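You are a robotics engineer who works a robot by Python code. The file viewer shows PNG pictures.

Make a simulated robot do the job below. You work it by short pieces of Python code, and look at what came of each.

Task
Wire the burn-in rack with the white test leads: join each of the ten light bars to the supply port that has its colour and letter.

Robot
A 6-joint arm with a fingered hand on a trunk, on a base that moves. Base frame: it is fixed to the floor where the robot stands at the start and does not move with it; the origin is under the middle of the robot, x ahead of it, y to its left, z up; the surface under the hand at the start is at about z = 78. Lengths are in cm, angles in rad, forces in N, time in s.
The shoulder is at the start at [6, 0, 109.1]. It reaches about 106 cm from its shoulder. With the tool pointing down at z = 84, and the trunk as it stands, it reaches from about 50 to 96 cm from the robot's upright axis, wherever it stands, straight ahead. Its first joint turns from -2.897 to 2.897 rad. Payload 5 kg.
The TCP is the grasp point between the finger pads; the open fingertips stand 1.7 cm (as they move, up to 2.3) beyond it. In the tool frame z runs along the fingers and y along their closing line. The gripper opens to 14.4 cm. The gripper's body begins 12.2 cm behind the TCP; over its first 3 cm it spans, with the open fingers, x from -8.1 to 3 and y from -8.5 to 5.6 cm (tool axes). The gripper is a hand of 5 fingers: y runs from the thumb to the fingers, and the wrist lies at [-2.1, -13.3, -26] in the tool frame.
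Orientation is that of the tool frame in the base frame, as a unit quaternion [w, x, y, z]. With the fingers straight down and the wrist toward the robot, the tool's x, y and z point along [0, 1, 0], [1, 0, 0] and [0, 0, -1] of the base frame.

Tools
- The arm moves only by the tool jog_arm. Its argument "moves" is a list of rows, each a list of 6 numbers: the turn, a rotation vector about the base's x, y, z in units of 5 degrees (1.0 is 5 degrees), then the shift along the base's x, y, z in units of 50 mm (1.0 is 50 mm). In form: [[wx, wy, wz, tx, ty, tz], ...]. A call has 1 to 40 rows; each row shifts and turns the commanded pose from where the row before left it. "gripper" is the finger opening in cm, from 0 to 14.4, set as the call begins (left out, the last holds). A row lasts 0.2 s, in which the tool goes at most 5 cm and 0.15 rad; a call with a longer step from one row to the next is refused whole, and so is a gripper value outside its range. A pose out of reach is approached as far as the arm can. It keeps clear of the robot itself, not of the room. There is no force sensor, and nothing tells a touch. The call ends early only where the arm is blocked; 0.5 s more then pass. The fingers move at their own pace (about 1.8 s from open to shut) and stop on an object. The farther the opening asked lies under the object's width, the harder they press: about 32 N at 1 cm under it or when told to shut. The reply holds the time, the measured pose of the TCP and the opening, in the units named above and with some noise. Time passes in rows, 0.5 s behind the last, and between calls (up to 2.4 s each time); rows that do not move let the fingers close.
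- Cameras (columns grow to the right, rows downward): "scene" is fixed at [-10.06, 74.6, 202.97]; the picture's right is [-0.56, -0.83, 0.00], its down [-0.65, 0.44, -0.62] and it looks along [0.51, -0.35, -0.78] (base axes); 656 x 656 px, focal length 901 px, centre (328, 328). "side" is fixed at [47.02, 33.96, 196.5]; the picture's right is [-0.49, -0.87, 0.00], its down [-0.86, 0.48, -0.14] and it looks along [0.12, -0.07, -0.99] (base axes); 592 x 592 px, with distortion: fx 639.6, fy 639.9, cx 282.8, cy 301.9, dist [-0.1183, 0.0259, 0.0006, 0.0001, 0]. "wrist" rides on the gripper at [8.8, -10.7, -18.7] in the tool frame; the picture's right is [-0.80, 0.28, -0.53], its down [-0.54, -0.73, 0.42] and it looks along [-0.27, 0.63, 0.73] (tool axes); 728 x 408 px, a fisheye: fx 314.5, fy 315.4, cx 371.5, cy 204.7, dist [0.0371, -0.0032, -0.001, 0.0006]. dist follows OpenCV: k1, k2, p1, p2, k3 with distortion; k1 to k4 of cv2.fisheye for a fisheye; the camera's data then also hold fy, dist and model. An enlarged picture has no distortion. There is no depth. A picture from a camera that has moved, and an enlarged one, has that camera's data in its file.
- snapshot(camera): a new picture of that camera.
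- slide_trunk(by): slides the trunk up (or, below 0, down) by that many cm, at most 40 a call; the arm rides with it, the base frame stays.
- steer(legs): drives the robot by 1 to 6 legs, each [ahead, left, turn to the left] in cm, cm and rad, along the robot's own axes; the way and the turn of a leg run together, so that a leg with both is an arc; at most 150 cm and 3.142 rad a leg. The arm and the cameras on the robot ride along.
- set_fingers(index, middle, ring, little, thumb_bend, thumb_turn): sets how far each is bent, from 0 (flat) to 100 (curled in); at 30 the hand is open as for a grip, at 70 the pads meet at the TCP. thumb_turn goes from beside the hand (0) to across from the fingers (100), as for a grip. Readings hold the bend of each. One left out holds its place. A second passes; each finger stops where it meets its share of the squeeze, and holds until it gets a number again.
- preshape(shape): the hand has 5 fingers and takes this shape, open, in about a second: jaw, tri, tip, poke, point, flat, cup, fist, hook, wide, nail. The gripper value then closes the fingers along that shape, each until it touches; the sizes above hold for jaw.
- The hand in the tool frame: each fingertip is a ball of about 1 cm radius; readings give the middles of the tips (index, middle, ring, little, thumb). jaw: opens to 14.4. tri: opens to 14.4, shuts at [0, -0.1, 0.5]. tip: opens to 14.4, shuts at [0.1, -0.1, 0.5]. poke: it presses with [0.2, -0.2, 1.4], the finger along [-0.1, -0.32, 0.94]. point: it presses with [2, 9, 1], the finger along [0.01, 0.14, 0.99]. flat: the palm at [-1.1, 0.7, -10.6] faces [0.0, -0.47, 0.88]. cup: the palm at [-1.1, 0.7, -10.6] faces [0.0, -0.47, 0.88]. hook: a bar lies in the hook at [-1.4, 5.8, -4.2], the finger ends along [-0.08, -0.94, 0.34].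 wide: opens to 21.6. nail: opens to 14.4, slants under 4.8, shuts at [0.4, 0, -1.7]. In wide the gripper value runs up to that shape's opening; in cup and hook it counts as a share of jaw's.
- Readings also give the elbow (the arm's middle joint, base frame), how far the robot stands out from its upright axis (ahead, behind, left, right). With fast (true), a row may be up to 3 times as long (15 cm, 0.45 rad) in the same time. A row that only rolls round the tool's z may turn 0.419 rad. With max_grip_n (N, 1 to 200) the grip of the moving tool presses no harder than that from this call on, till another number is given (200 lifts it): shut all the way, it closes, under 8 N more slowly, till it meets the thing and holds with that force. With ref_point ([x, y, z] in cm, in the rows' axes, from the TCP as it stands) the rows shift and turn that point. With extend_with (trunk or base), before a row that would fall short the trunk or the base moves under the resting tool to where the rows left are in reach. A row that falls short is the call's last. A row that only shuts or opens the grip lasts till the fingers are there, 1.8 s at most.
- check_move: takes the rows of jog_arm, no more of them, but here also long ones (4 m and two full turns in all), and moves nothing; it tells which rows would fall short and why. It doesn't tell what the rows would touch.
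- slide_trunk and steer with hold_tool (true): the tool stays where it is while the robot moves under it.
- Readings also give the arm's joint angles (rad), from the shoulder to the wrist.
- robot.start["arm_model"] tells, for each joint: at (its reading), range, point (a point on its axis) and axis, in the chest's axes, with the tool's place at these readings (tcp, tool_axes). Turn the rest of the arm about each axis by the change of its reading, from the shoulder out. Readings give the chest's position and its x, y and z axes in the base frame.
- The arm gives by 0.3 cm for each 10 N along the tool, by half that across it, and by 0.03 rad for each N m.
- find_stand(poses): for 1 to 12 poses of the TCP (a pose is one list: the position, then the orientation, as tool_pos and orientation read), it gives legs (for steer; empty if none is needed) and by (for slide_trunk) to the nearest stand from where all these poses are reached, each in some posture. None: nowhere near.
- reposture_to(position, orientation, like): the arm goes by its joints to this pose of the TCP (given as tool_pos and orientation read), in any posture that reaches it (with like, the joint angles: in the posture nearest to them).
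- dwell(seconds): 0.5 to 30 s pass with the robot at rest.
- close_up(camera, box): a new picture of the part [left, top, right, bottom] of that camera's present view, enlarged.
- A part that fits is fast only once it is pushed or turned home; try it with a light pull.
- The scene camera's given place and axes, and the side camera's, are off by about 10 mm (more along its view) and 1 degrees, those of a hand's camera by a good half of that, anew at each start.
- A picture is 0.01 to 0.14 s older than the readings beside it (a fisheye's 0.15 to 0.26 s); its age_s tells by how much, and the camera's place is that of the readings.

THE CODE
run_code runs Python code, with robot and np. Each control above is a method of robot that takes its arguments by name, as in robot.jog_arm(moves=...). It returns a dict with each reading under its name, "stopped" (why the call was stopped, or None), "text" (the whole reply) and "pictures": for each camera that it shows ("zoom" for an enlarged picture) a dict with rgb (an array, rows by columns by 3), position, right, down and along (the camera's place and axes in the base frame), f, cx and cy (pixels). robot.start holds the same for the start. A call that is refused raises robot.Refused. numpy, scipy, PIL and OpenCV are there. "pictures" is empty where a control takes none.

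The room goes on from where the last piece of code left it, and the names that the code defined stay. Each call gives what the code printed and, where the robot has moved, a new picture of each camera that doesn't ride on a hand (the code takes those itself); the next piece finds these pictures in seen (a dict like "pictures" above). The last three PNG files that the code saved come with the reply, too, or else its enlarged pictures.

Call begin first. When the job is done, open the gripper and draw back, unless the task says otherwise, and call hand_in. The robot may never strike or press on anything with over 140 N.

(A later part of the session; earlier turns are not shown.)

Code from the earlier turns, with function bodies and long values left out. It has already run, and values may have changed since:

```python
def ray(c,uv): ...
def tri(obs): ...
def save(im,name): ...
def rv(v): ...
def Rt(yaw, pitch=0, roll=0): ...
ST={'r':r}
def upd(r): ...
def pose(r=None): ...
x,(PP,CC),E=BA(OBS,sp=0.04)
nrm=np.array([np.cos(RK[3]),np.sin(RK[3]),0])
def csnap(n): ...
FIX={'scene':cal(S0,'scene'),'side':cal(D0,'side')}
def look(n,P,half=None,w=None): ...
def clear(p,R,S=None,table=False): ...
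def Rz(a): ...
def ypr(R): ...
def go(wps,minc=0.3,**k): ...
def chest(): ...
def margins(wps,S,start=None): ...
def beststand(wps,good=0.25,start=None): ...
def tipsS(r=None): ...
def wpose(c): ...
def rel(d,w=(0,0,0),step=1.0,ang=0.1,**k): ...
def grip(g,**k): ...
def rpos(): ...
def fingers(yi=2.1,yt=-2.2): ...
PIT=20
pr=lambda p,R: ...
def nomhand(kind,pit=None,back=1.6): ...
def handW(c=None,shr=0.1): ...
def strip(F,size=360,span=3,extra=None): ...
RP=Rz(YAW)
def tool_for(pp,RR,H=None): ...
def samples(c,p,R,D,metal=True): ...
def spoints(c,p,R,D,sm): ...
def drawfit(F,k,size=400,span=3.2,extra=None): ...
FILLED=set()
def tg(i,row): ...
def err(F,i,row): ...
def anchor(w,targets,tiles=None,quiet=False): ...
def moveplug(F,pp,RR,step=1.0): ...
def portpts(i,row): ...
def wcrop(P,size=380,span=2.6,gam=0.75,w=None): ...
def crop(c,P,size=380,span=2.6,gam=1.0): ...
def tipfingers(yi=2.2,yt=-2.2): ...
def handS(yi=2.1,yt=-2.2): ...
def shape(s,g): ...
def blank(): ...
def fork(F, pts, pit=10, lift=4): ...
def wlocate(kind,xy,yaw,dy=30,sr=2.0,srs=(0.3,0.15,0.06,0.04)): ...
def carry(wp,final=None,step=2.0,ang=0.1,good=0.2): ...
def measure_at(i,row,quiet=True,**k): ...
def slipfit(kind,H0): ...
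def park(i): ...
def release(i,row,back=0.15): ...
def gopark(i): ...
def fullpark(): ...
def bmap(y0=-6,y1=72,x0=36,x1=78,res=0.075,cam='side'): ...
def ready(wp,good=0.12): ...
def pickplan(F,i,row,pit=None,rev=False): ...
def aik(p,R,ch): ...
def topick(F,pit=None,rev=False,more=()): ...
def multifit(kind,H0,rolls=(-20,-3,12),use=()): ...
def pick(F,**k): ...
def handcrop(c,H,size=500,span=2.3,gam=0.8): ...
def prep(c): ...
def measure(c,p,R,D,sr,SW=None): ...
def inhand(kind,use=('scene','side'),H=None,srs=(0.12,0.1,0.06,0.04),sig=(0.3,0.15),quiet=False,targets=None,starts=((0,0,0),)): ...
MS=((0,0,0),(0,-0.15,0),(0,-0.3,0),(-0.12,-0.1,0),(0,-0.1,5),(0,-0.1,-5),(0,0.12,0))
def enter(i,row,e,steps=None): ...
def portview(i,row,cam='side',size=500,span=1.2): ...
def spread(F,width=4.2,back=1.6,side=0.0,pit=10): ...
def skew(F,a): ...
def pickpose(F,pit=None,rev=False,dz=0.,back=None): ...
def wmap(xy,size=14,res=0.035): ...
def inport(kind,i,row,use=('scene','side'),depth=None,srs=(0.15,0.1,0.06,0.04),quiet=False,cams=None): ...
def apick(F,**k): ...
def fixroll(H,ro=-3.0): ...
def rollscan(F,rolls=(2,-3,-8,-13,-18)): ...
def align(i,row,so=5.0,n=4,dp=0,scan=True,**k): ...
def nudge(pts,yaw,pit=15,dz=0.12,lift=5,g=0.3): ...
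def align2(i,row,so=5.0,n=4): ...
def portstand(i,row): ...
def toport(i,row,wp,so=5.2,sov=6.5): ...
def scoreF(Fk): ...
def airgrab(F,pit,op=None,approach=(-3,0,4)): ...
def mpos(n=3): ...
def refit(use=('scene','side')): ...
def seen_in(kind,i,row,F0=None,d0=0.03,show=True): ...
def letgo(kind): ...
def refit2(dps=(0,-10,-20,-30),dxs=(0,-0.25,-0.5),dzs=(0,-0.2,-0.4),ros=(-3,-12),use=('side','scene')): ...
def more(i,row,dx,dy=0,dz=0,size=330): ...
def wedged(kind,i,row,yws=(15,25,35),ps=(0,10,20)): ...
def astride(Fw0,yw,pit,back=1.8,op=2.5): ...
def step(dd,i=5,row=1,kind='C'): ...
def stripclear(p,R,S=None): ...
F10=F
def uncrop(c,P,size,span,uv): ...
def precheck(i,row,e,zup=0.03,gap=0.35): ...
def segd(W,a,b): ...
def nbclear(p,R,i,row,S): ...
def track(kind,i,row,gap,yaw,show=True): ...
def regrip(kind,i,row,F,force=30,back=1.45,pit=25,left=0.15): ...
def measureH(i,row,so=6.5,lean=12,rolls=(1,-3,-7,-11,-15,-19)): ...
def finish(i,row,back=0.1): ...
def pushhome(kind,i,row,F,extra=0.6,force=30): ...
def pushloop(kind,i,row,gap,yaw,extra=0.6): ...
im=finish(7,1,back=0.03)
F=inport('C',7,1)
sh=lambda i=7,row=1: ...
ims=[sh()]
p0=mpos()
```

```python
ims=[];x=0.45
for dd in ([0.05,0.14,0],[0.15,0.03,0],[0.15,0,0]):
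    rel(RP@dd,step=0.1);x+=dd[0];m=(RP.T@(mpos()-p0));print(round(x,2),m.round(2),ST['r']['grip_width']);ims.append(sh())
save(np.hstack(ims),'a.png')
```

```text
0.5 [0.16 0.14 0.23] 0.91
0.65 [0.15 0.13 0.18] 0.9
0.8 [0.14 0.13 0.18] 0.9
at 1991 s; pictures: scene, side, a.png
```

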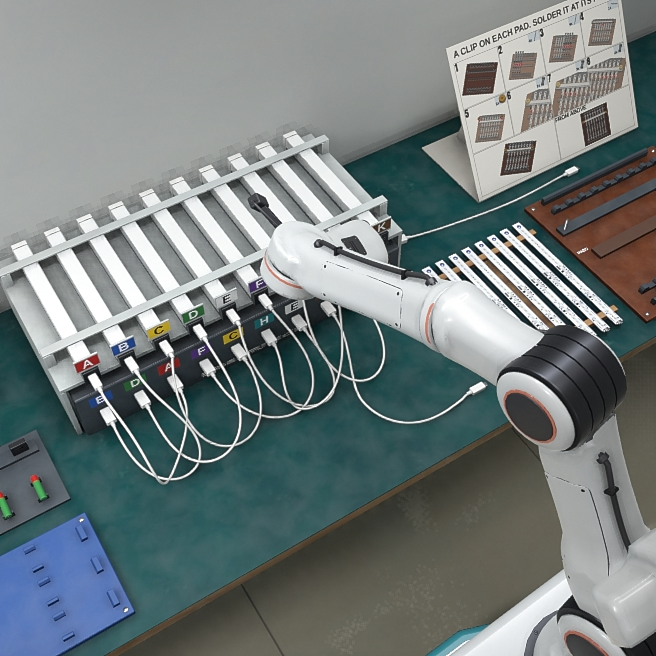

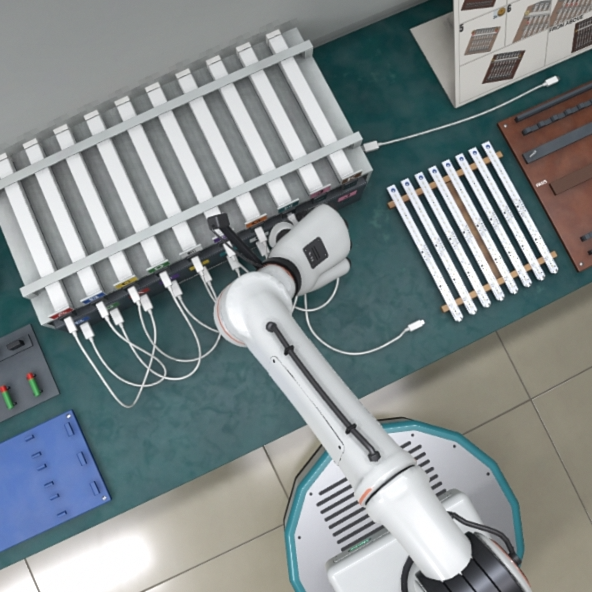

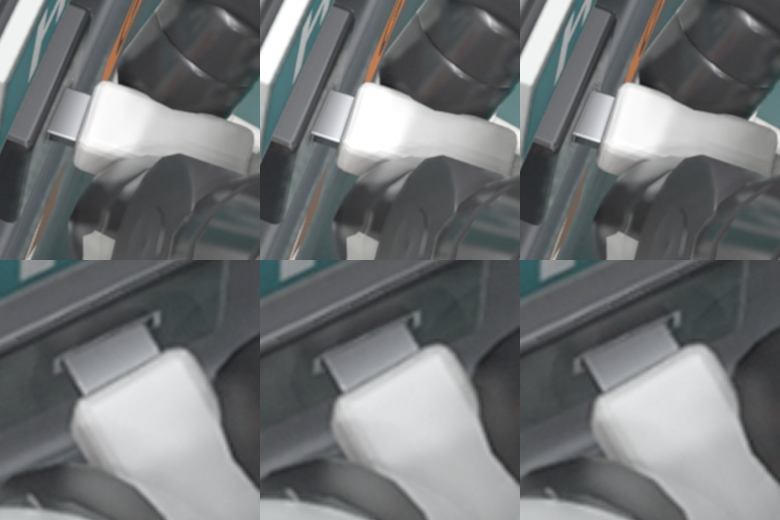

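```python
gap,yaw,n,im=track('C',7,1,0.6,1)
ims=[]
for dd in ([0,0.12,0],[0,0,-0.12],[0,-0.24,0],[0,0,0.24],[0,0.12,-0.12]):
    rel(RP@dd,step=0.1);m=(RP.T@(mpos()-p0));print(dd,m.round(2),ST['r']['grip_width']);ims.append(sh())
    if m[0]>0.4: break
save(np.hstack(ims),'a.png')
```

```text
plug [-0.41  0.01  0.  ] [4.1 1.2 0.6] [65, 59] [73, 63] w 0.9
[0, 0.12, 0] [0.23 0.06 0.17] 0.85
[0, 0, -0.12] [0.2  0.12 0.21] 0.88
[0, -0.24, 0] [0.27 0.01 0.21] 0.88
[0, 0, 0.24] [0.44 0.07 0.33] 0.88
at 1994 s; pictures: scene, side, a.png
```

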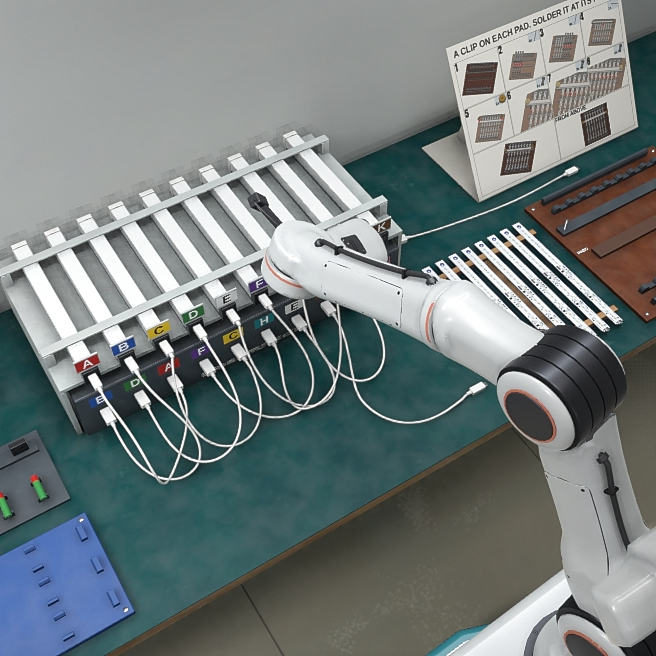

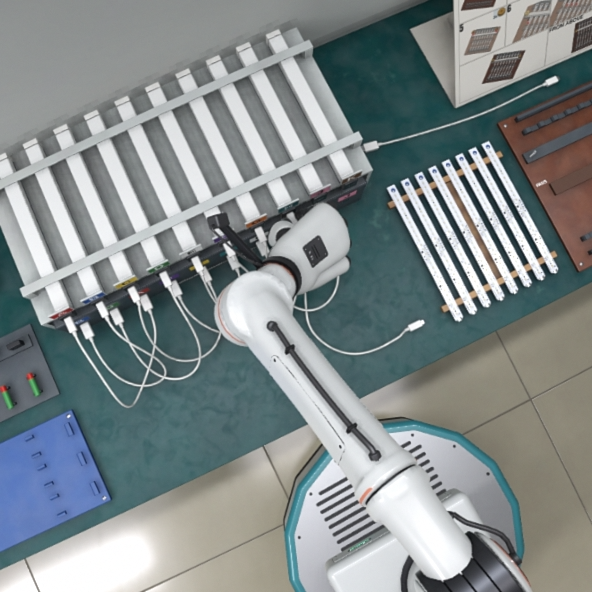

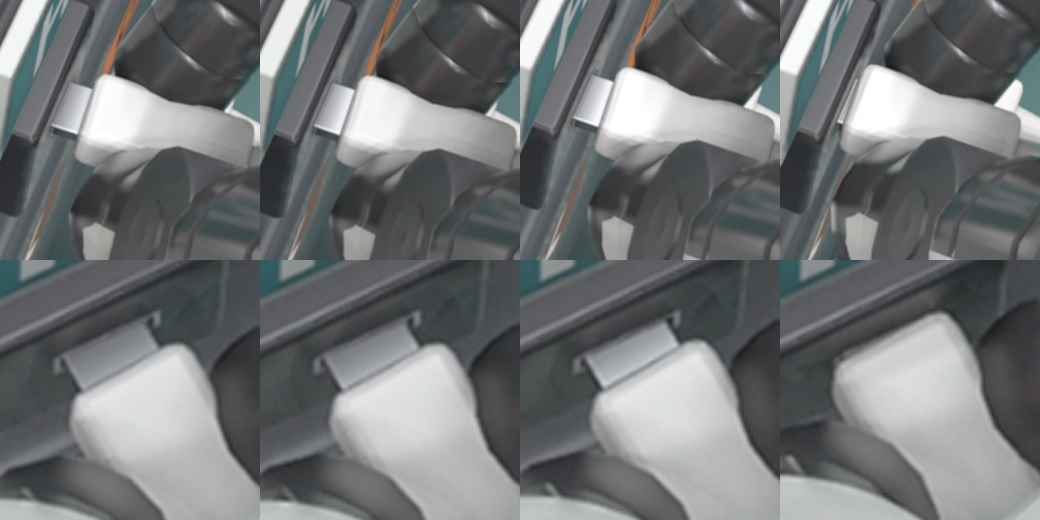

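```python
rel(RP@[-0.15,0.15,-0.08],step=0.1)
pushloop('C',7,1,0.06,4,extra=0.3);gopark(7);F=inport('C',7,1);save(strip(F,300,3,portpts(7,1)),'b.png')
```

```text
plug [-0.04  0.03  0.  ] [1.6 0.  1.5] [51, 46] [61, 50] w 0.88
cmd 0.2 0 hand -0.11
  plug [-0.02  0.04 -0.  ] [-0.1  3.3  1.5] [49, 46] [64, 48] w 0.89
port 7 1 front [-0.032  0.053  0.019] [-2.1 -1.8  3.6] [101, 94] [101, 94]
at 2005 s; pictures: scene, side, c.png, b.png
```

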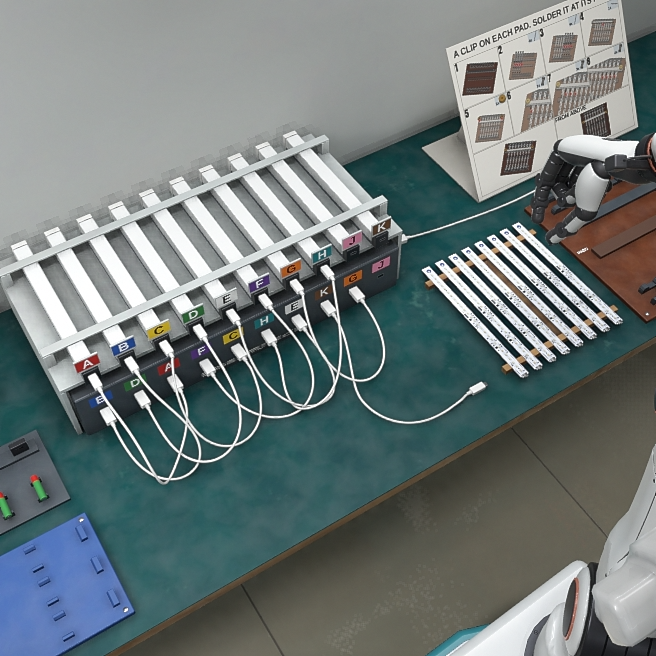

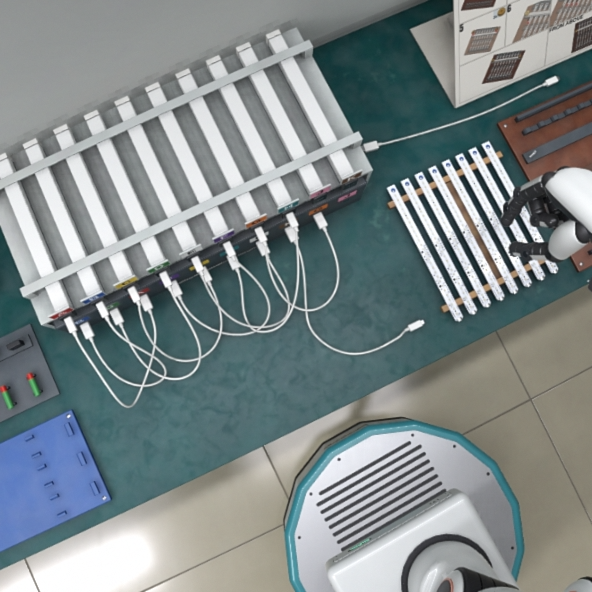

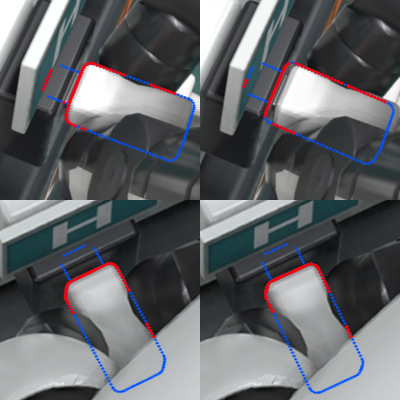

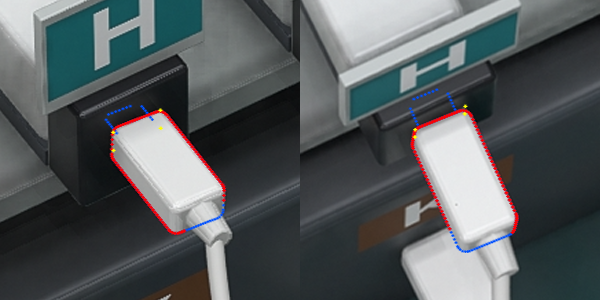

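```python
def reseat(kind,i,row,F,left=0.25):
    regrip(kind,i,row,F,left=left);p0=mpos();rel(nrm*0.45,step=0.1);y=0;yaw=0
    for k in range(4):
        gap,yaw,n,im=track(kind,i,row,0.03,yaw)
        if abs(yaw)<1.5 or gap<0.005: break
        s=np.sign(yaw)*min(0.2,0.05+0.03*abs(yaw));rel(RP@[0,s,0]);y+=s
    rel(nrm*0.15);rel([0,0,0.08]);rel([0,0,-0.16]);rel([0,0,0.08]);track(kind,i,row,0.03,yaw);m=float((mpos()-p0)@nrm);print('lag',round(0.6-m,2),y)
    rel(-nrm*max(0,0.6-m-0.2),step=0.15);letgo(kind);gopark(i);return inport(kind,i,row)
F=reseat('C',7,1,F);FILLED.add((7,1));save(strip(F,300,3,portpts(7,1)),'b.png')
```

```text
regrip shift [-0.04  0.05 -0.11] [80] True
  plug [-0.02  0.01 -0.  ] [4.1 1.7 1.7] [56, 50] [68, 56] w 0.57
  plug [-0.02  0.01 -0.  ] [3.7 2.  1.6] [37, 49] [49, 56] w 0.57
  plug [-0.01  0.02  0.  ] [2.6 1.3 2.2] [37, 50] [51, 59] w 0.61
  plug [ 0.    0.03 -0.  ] [1.6 2.3 2.8] [54, 49] [66, 57] w 0.61
  plug [ 0.02  0.04 -0.  ] [0.7 2.2 3.1] [53, 51] [62, 58] w 0.61
lag 0.45 0.46199999999999997
port 7 1 front [0.006 0.041 0.018] [-0.  -1.   4.6] [101, 93] [101, 100]
at 2031 s; pictures: scene, side, b.png
```

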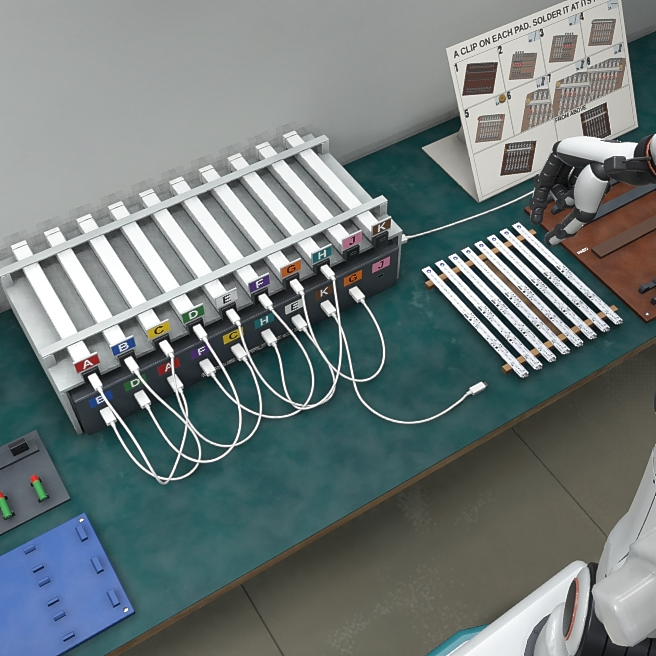

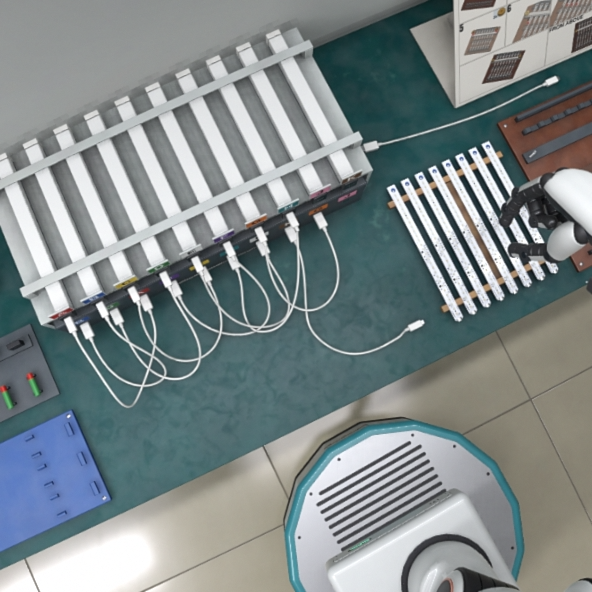

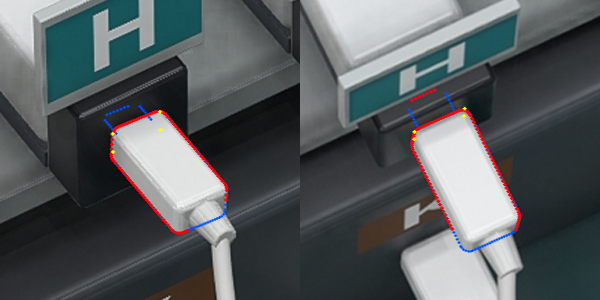

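```python
wp=[(np.array([62,-6,102.]),Rt(85,PIT)),(np.array([78.5,-8,92.]),Rt(84,PIT)),(np.array([78.5,-8,85.]),Rt(84,PIT))]
lift=[([78.5,-6,90],Rt(84,PIT)),([76.5,-8,105],Rt(88,PIT)),([75,-11,117],Rt(90,PIT)),([74,-11,123],Rt(90,PIT))]
print(beststand(wp+[pickpose(F10)]+lift,start=pose()))
ready(wp+[pickpose(F10)]+lift,0.2);go(wp[:1]);shape('nail',2.4);go(wp[1:])
F=wlocate('A',(79.0,-4.7),78);ST['yo']=5
print(stripclear(*pickpose(F)),clear(*pickpose(F)))
try: Fh=pick(F,op=2.45,force=17)
finally: ST['yo']=0
print(ST['r']['grip_width']);Fh=refit(use=());save(strip(Fh,400,2.5),'a.png')
```

```text
(array([  0.,  20., 117.]), np.float64(0.34), np.float64(-1.0), np.float64(0.42))
restand (array([  0.,  20., 117.]), np.float64(0.34), np.float64(-1.0), np.float64(0.42))
stand [  0.07  20.01 116.96] tool moved [-0.18 -0.24 -0.28]
wrist sees A 0.93 [79.401 -2.908 78.414] [78.2  1.4 -1.2] [129] [129]
(2.29, 26) (1.53, 82)
hover fit [ 0.027 -0.07   0.071] [77.5 -0.2 -0.5] [79] [80]
down: aim 77.5 read 77.66 77.45
width 1.22 1.08
in hand [ 1.662 -0.057 -0.46 ] ypr [-1.5 -1.3 -6. ] pinch [-1.671 -0.17   0.663] [67, 30] [69, 44]
refit [ 1.689 -0.108 -0.548] [-0.2  0.9 -5. ] [64] [66]
1.08
refit [ 1.667 -0.067 -0.48 ] [-1.  -0.5 -6.2] [67] [69] 63
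at 2053 s; pictures: scene, side, a.png
```

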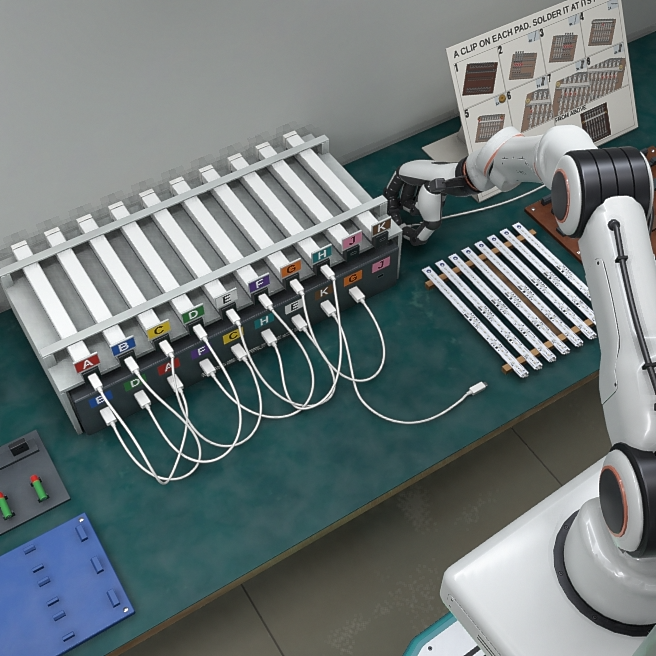

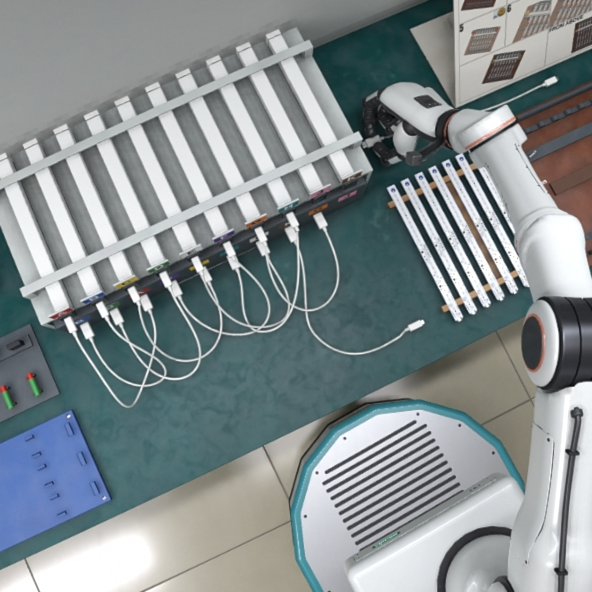

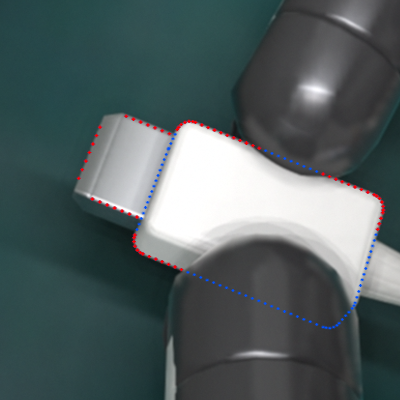

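```python
go(lift[:2],step=1.2);im1=bmap(-50,5,60,86,0.07,'scene')
go(lift[2:]+[([74,-11,126],Rt(90,PIT))],step=1.0);upd(robot.dwell(seconds=1.5));print(ST['r']['grip_width'])
save(im1,'a.png')
```

```text
1.07
at 2065 s; pictures: scene, side, a.png
```

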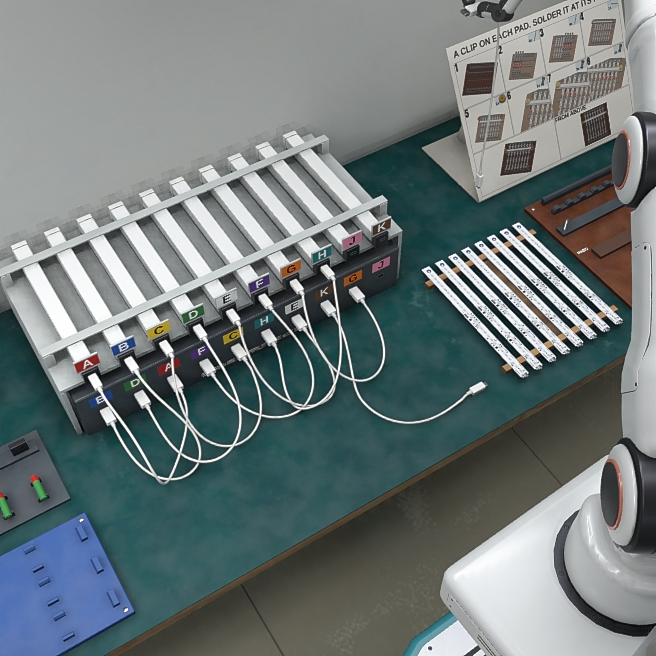

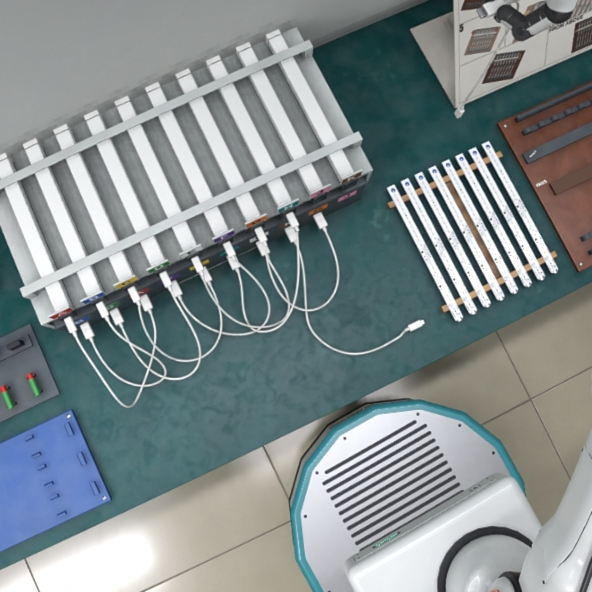

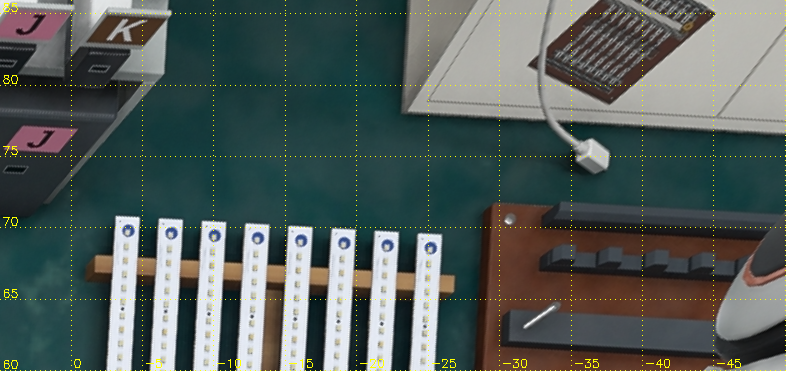

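```python
wpA=[([58,-6,126],Rt(80,PIT)),([52,10,126],Rt(30,PIT))]
wpB=[([51,24,125],Rt(-20,PIT)),([48.5,33,124],Rt(-55,PIT))]
layJ=[([48.5,33,118],Rt(-55,PIT)),([55,24,113],Rt(-55,PIT)),([61,15,102],Rt(-45,PIT))]
print(beststand(wpA,start=pose()))
ready(wpA,0.12);go(wpA,step=1.6,ang=0.08)
print(beststand(wpB+layJ,start=pose()))
ready(wpB+layJ,0.15);go(wpB,step=1.4,ang=0.07);upd(robot.dwell(seconds=3));print(ST['r']['grip_width'])
```

```text
(array([ -8.,  12., 117.]), np.float64(0.34), np.float64(-0.05), np.float64(0.74))
restand (array([ -8.,  12., 117.]), np.float64(0.34), np.float64(-0.05), np.float64(0.74))
Traceback (most recent call last):
  File "code208", line 5, in <module>
    ready(wpA,0.12);go(wpA,step=1.6,ang=0.08)
    ~~~~~^^^^^^^^^^
  File "code56", line 5, in ready
    if S[2]<good and S[1]>S[2]+0.03: print('restand',S);restand(S[0])
                                                        ~~~~~~~^^^^^^
  File "code26", line 47, in restand
    if best[0]<0.0: raise RuntimeError(f'restand infeasible {best}')
                    ^^^^^^^^^^^^^^^^^^^^^^^^^^^^^^^^^^^^^^^^^^^^^^^^
RuntimeError: restand infeasible (np.float64(-1.0), 'bt')
at 2065 s; pictures: none, as the robot has not moved
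```

```python
w0=[([62,-8,126],Rt(85,PIT))];print(margins(w0,chest(),pose()))
go(w0,step=1.5)
print(beststand(wpA,start=pose()))
ready(wpA,0.12);go(wpA,step=1.6,ang=0.08)
print(beststand(wpB+layJ,start=pose()))
ready(wpB+layJ,0.15);go(wpB,step=1.4,ang=0.07);upd(robot.dwell(seconds=3));print(ST['r']['grip_width'])
```

```text
[0.501]
(array([ -4.,  28., 117.]), np.float64(0.29), np.float64(-0.06), np.float64(0.91))
restand (array([ -4.,  28., 117.]), np.float64(0.29), np.float64(-0.06), np.float64(0.91))
stand [ -4.11  28.05 116.98] tool moved [-0.05 -0.02  0.04]
(array([ -4.,  32., 117.]), np.float64(0.26), np.float64(0.15), np.float64(0.81))
0.95
at 2084 s; pictures: scene, side
```

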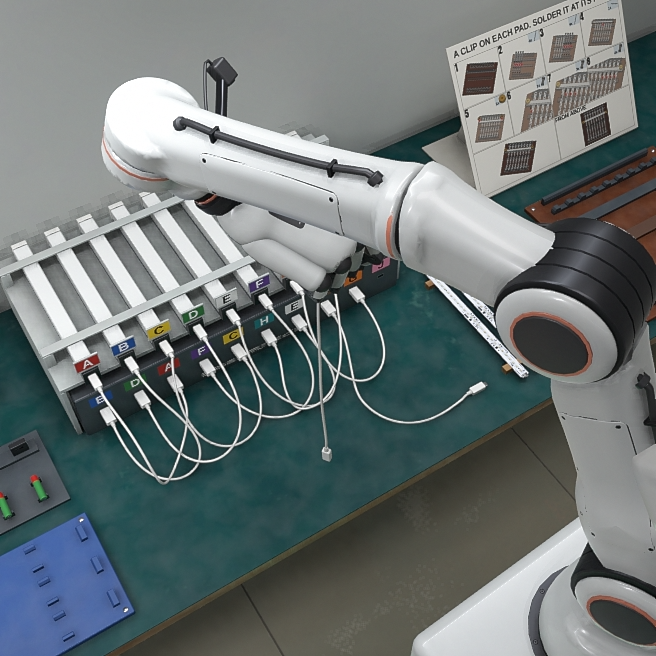

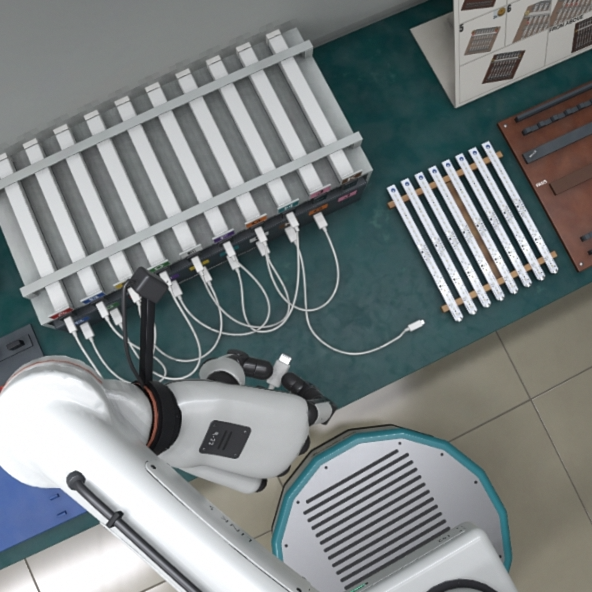

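```python
c=FIX['scene'];dr=ray(c,(327,455));t=(45.0-c['position'][0])/dr[0];Pt=c['position']+t*dr;print(Pt)
w=csnap('wrist');a_=look('wrist',Pt,w=w);b_=look('scene',Pt)
save(np.hstack([crop(a_,Pt,450,5),crop(b_,Pt,450,5)]),'a.png')
```

```text
[45.    36.349 87.162]
at 2085 s; pictures: a.png
```

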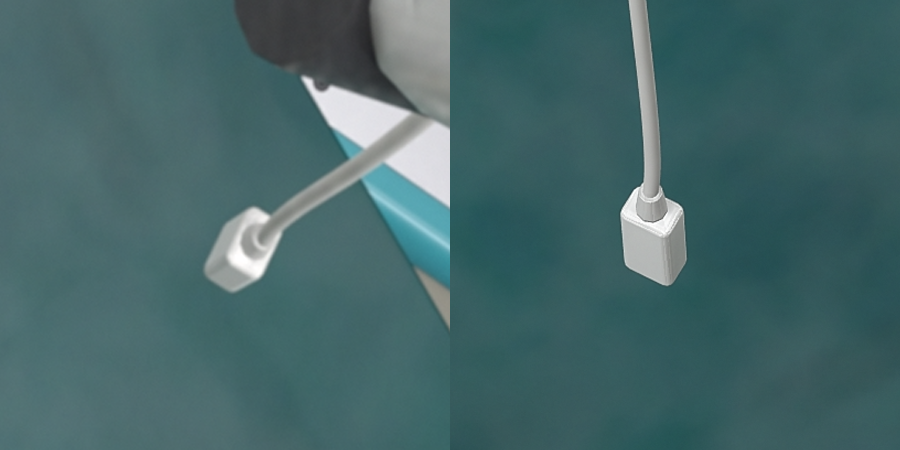

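```python
Q,res_=tri([(a_,uncrop(a_,Pt,450,5,(263,238))),(b_,uncrop(b_,Pt,450,5,(202,196)))]);h=mpos();print(Q,res_,h)
zt=h[2]-(Q[2]-4.1-77.9);print('touch at',zt)
u=np.array([np.cos(np.radians(-60)),np.sin(np.radians(-60)),0]);s=h.copy();s[:2]+=np.array([44.5,38.5])-Q[:2];R=Rt(-57,PIT)
P3=lambda a,z:(np.r_[(s+u*a)[:2],z],R)
layJ=[P3(-1.5,zt+3),P3(0,zt+0.3),P3(5,zt-0.8),P3(12,zt-3.2),P3(19,zt-7),P3(24,zt-11)]
print([p for p,_ in layJ]);ready(layJ,0.1);go(layJ,step=1.0)
save(crop(look('scene',[46,35,79]),np.array([46,35,79.]),500,7),'a.png')
```

```text
[44.947 37.03  89.187] [0.03, 0.03] [ 48.389  32.974 123.97 ]
touch at 116.78312046888553
[array([ 47.192,  35.744, 119.783]), array([ 47.942,  34.445, 117.083]), array([ 50.442,  30.114, 115.983]), array([ 53.942,  24.052, 113.583]), array([ 57.442,  17.99 , 109.783]), array([ 59.942,  13.66 , 105.783])]
at 2094 s; pictures: scene, side, a.png
```

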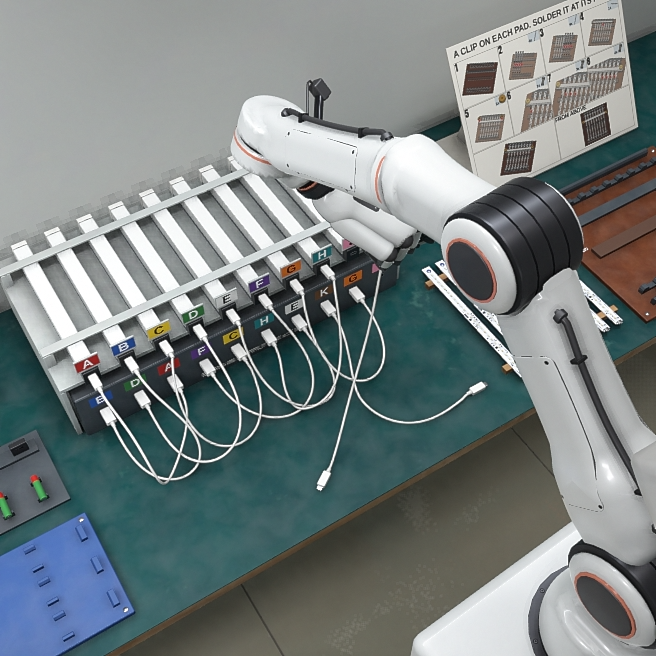

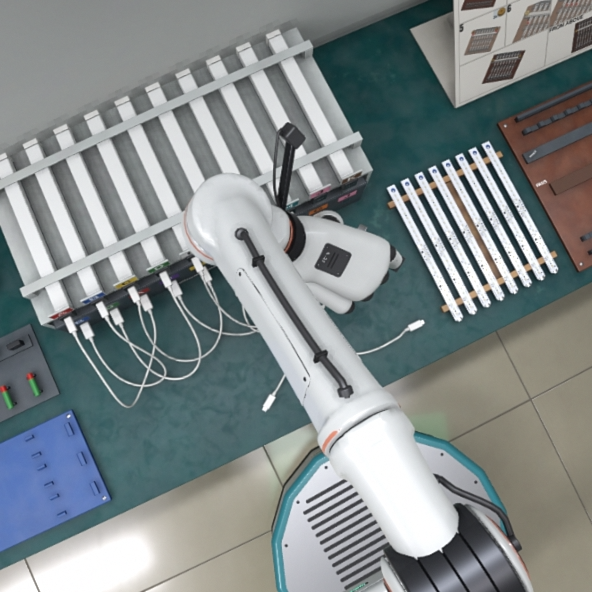

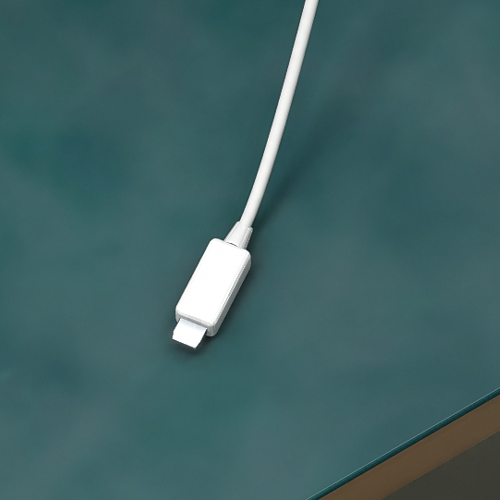

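```python
Fh=refit(use=('side',))
F,e=toport(9,0,[[([62,9,99],Rz(-35)),([63,6,92],Rz(-15))]])
Fs=rollscan(F,(1,-3,-7,-11,-15,-19));print([round(k['score']) for k in Fs],ST['r']['grip_width'])
```

```text
refit [ 1.747 -0.025 -0.291] [ -1.1   9.1 -11.1] [61, 32] [62, 38] 81
stand [-0.   8.1 93. ] tool moved [-0.05 -0.09  0.31]
tip [-5.468  0.002  0.834] [-0.7 11.  -1. ] in hand [ 1.814 -0.026 -0.297] [ -2.    8.5 -12. ] anch 3 [68, 41] [69, 53] sd [0.005 0.017 0.054]
rollscan [81, 84, 91, 92, 95, 82] [ 1.834 -0.045 -0.333] [ -1.8   8.8 -14.9] [70, 40]
tip [-4.167 -0.076  0.033] [ 0.  -0.   0.6] in hand [ 1.837 -0.058 -0.33 ] [ -1.6   8.4 -14.2] anch 2 [61] [64] sd [0.006 0.008 0.03 ]
[53, 54, 50, 55, 54, 46] 0.77
at 2110 s; pictures: scene, side, c.png
```

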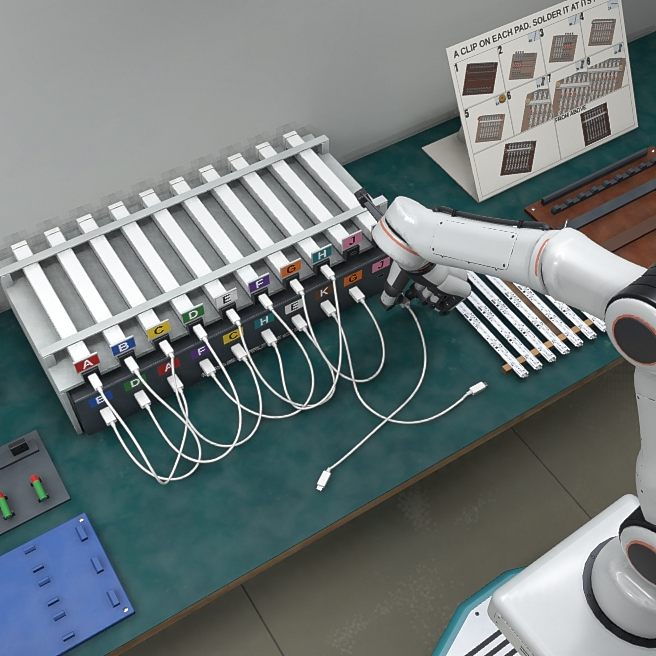

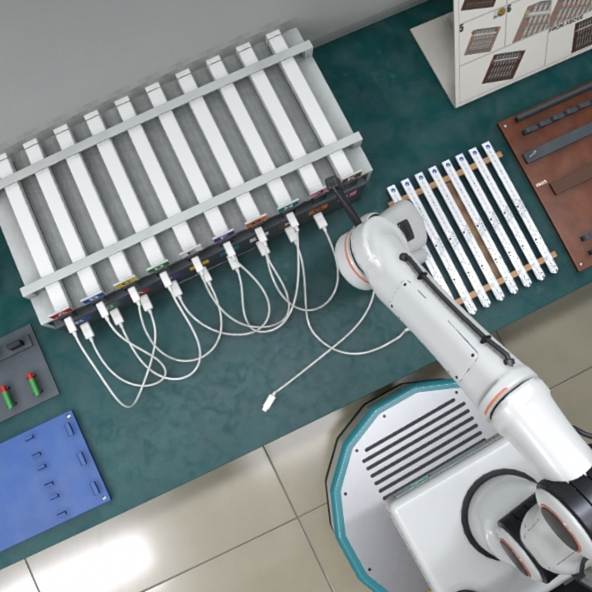

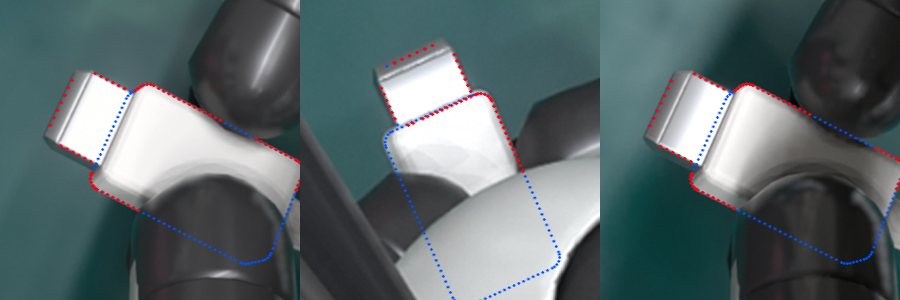

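```python
print([clear(*tool_for(PP[9,0]-s*nrm,RP)) for s in (5,1,0.45,0.0)],stripclear(*tool_for(PP[9,0]-5*nrm,RP)))
wp=[tool_for(PP[9,0]-7*nrm+[0,0,3],RP@rv([0,-np.radians(28),0])@rv([np.radians(-12),0,0]))];print(stripclear(*wp[0]));go(wp,step=1)
F,e,a=measure_at(9,0,starts=MS,sig=(0.2,np.array([0.1,0.1,0.08])),scene=True)
Fs=rollscan(F,(-3,-7,-10,-13,-16,-19));Fb=max(Fs,key=lambda k:k['score']);print([round(k['score']) for k in Fs],Fb['H'][0],ypr(Rt(0,PIT)@Fb['H'][1]),Fb['n'])
save(strip(Fb,400,2.3),'a.png')
```

```text
[(5.47, 5), (1.47, 5), (0.92, 5), (0.47, 5)] (3.61, 5)
(5.74, 60)
tip [-6.16  -0.14   3.229] [-0.2 27.1 -8.9] in hand [ 1.766 -0.02  -0.228] [ -1.8   7.6 -11.3] anch 3 [67, 69, 4] [69, 71, 5] sd [0.01  0.017 0.033]
[93, 103, 121, 119, 102, 92] [ 1.763 -0.019 -0.226] [ -1.9   7.5 -10.1] [67, 70, 4]
at 2112 s; pictures: scene, side, a.png
```

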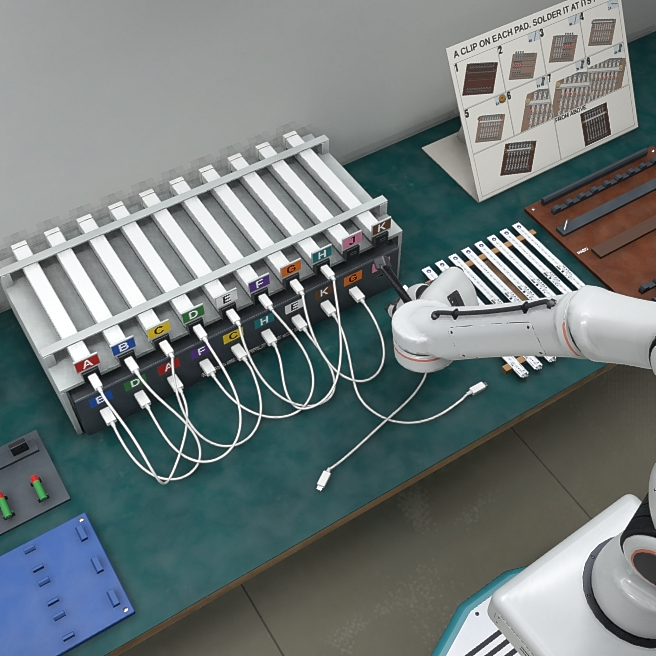

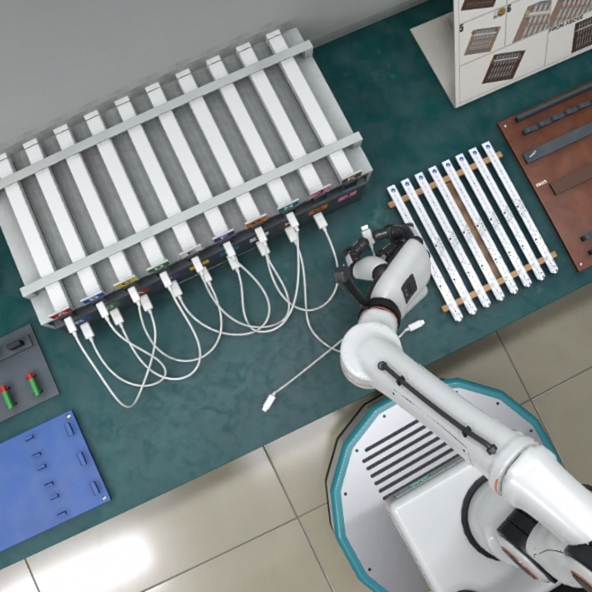

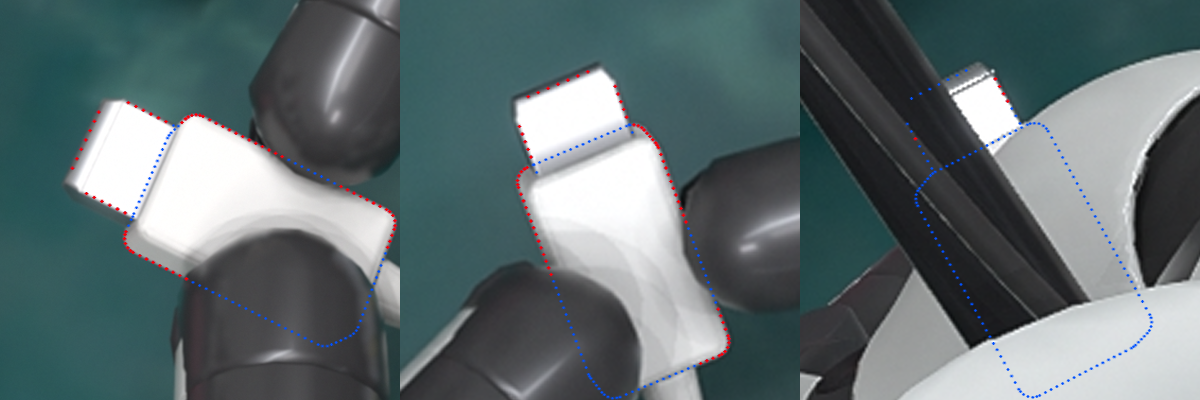

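```python
ST['H']=F['H'];F,e=align2(9,0,so=6.5)
def precheck(i,row,e,zup=0.03,gap=0.35):
    rel(RP@np.array([-gap-e[0],-e[1]*0.8,-e[2]*0.8+zup]),step=0.7);ST['x']=-gap;H0=ST['H']
    F2,e2,a2=measure_at(i,row,sig=(0.06,np.array([0.02,0.04,0.05])),srs=(0.15,0.1,0.06,0.04))
    ok=len(F2['n'])>1 and F2['n'][1]>=25 and F2['n'][0]>=25
    dH=H0[1].T@(F2['H'][0]+F2['H'][1][:,0]*F2['D'][4]-H0[0]-H0[1][:,0]*F2['D'][4]);print('tip moved in hand',dH.round(2),ok)
    if ok and abs(e2[1]-0.015)>0.05: rel(RP@[0,0.015-e2[1],0])
    return F2,e2,dH,np.vstack([drawfit(F2,k,280,2.0,portpts(i,row)) for k in (0,len(F2['cams'])-1)])
F2,e2,dH,im=precheck(9,0,e,zup=0.0);ims=[im]
sc_=lambda:crop(look('scene',PP[9,0]),PP[9,0]-nrm*0.5,280,1.5,0.7)
ims[0]=np.vstack([ims[0],sc_()])
if np.linalg.norm(dH)<0.15:
    for dx,dz in ((0.35,0),(0.25,0.0)): ims.append(np.vstack([more(9,0,dx,0,dz,size=280),sc_()]))
save(np.hstack(ims),'a.png')
```

```text
tip [-5.447  0.02  -0.068] [ 1.3 -1.  -0.2] in hand [ 1.75  -0.061 -0.212] [ -0.6   6.4 -11.4] anch 2 [58] [65] sd [0.006 0.009 0.029]
tip [-0.397  0.046  0.036] [ 1.2 -1.1  0.2] in hand [ 1.753 -0.056 -0.211] [ -0.7   6.2 -11. ] anch 0 [38] [39] sd [0.012 0.021 0.065]
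tip moved in hand [ 0.   -0.01 -0.01] False
aim 0.0 tip [-0.14  0.08  0.04] [ 1.4 -1.3  0.5] slip [0.02 0.02 0.06] [33] 0.74
aim 0.25 tip [0.11 0.07 0.09] [ 1.9 -0.2  0.8] slip [0.06 0.02 0.04] [38] 0.74
at 2118 s; pictures: scene, side, a.png
```

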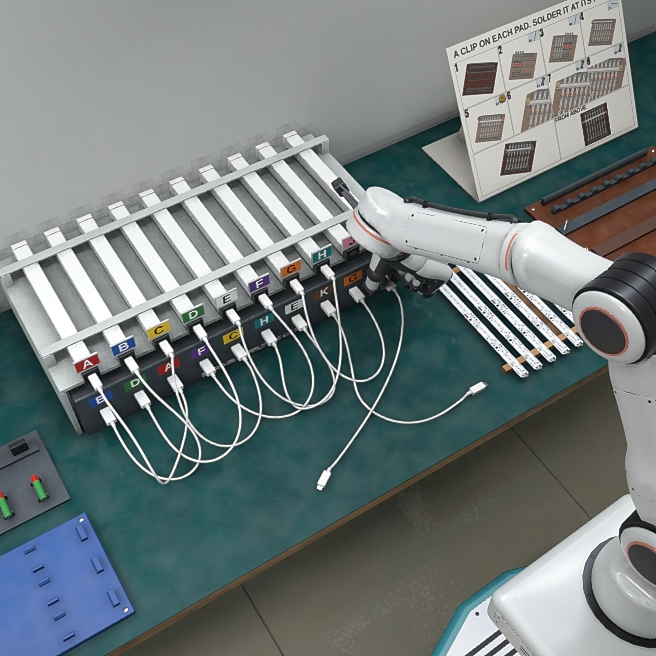

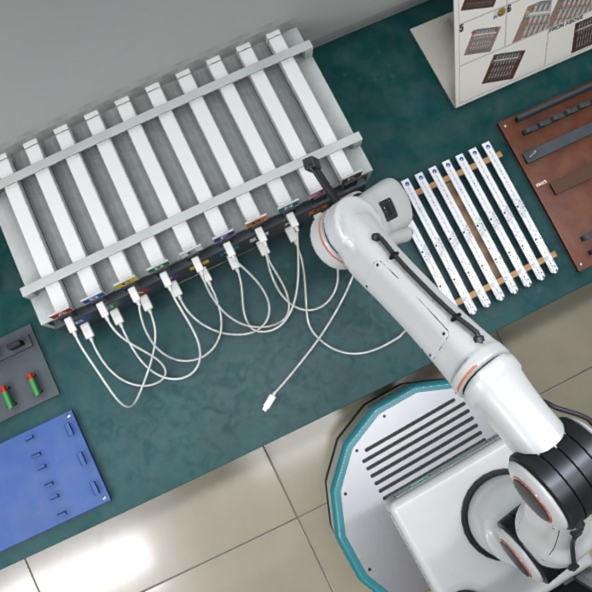

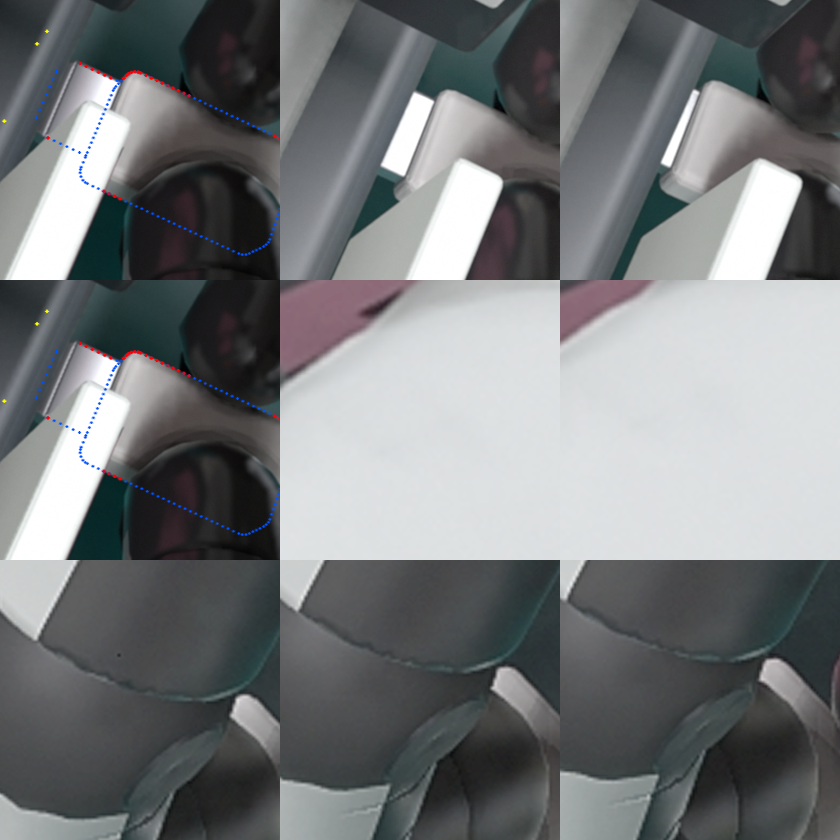

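```python
ims=[]
for dx,dz in ((0.2,0.02),(0.2,0.03),(0.2,0.03)): ims.append(np.vstack([more(9,0,dx,0,dz,size=280)[:280],sc_()]))
save(np.hstack(ims),'a.png')
```

```text
aim 0.45 tip [0.19 0.   0.07] [ 1.8 -0.6  0.5] slip [0.06 0.02 0.05] [38] 0.75
aim 0.65 tip [0.14 0.2  0.38] [ 7.  12.2  0.9] slip [0.52 0.09 0.2 ] [29] 0.74
aim 0.85 tip [0.29 0.25 0.39] [ 7.3 10.3  0.4] slip [0.49 0.05 0.17] [28] 0.76
at 2121 s; pictures: scene, side, a.png
```

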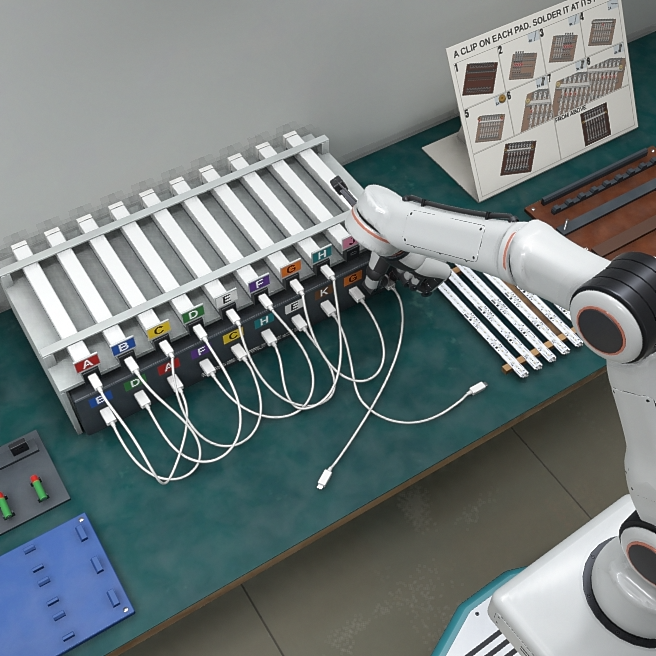

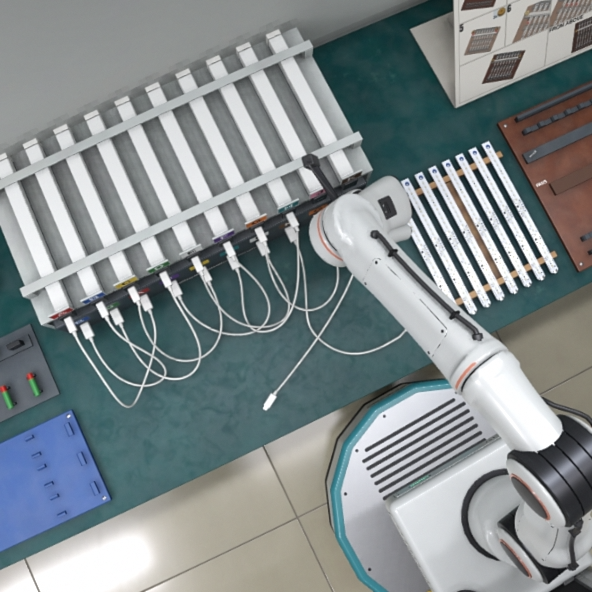

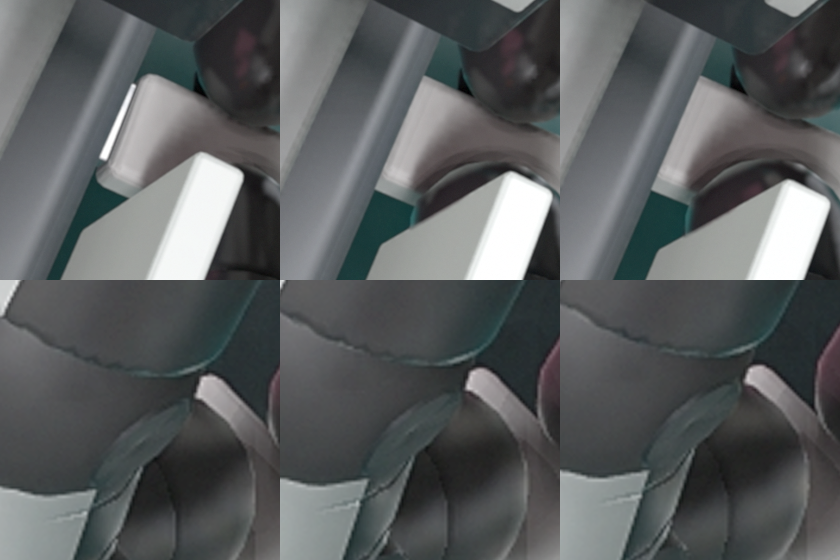

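```python
release(9,0,0.12);gopark(9);F=inport('A',9,0);save(strip(F,300,3,portpts(9,0)),'b.png')
```

```text
restand (array([-4., 12., 93.]), np.float64(0.28), np.float64(0.0), np.float64(0.88))
stand [-4.01 12.11 93.04] tool moved [-0.05 -0.19  0.08]
port 9 0 front [-0.464  0.007 -0.006] [1.7 1.8 0.9] [109, 121] [111, 125]
at 2133 s; pictures: scene, side, b.png
```

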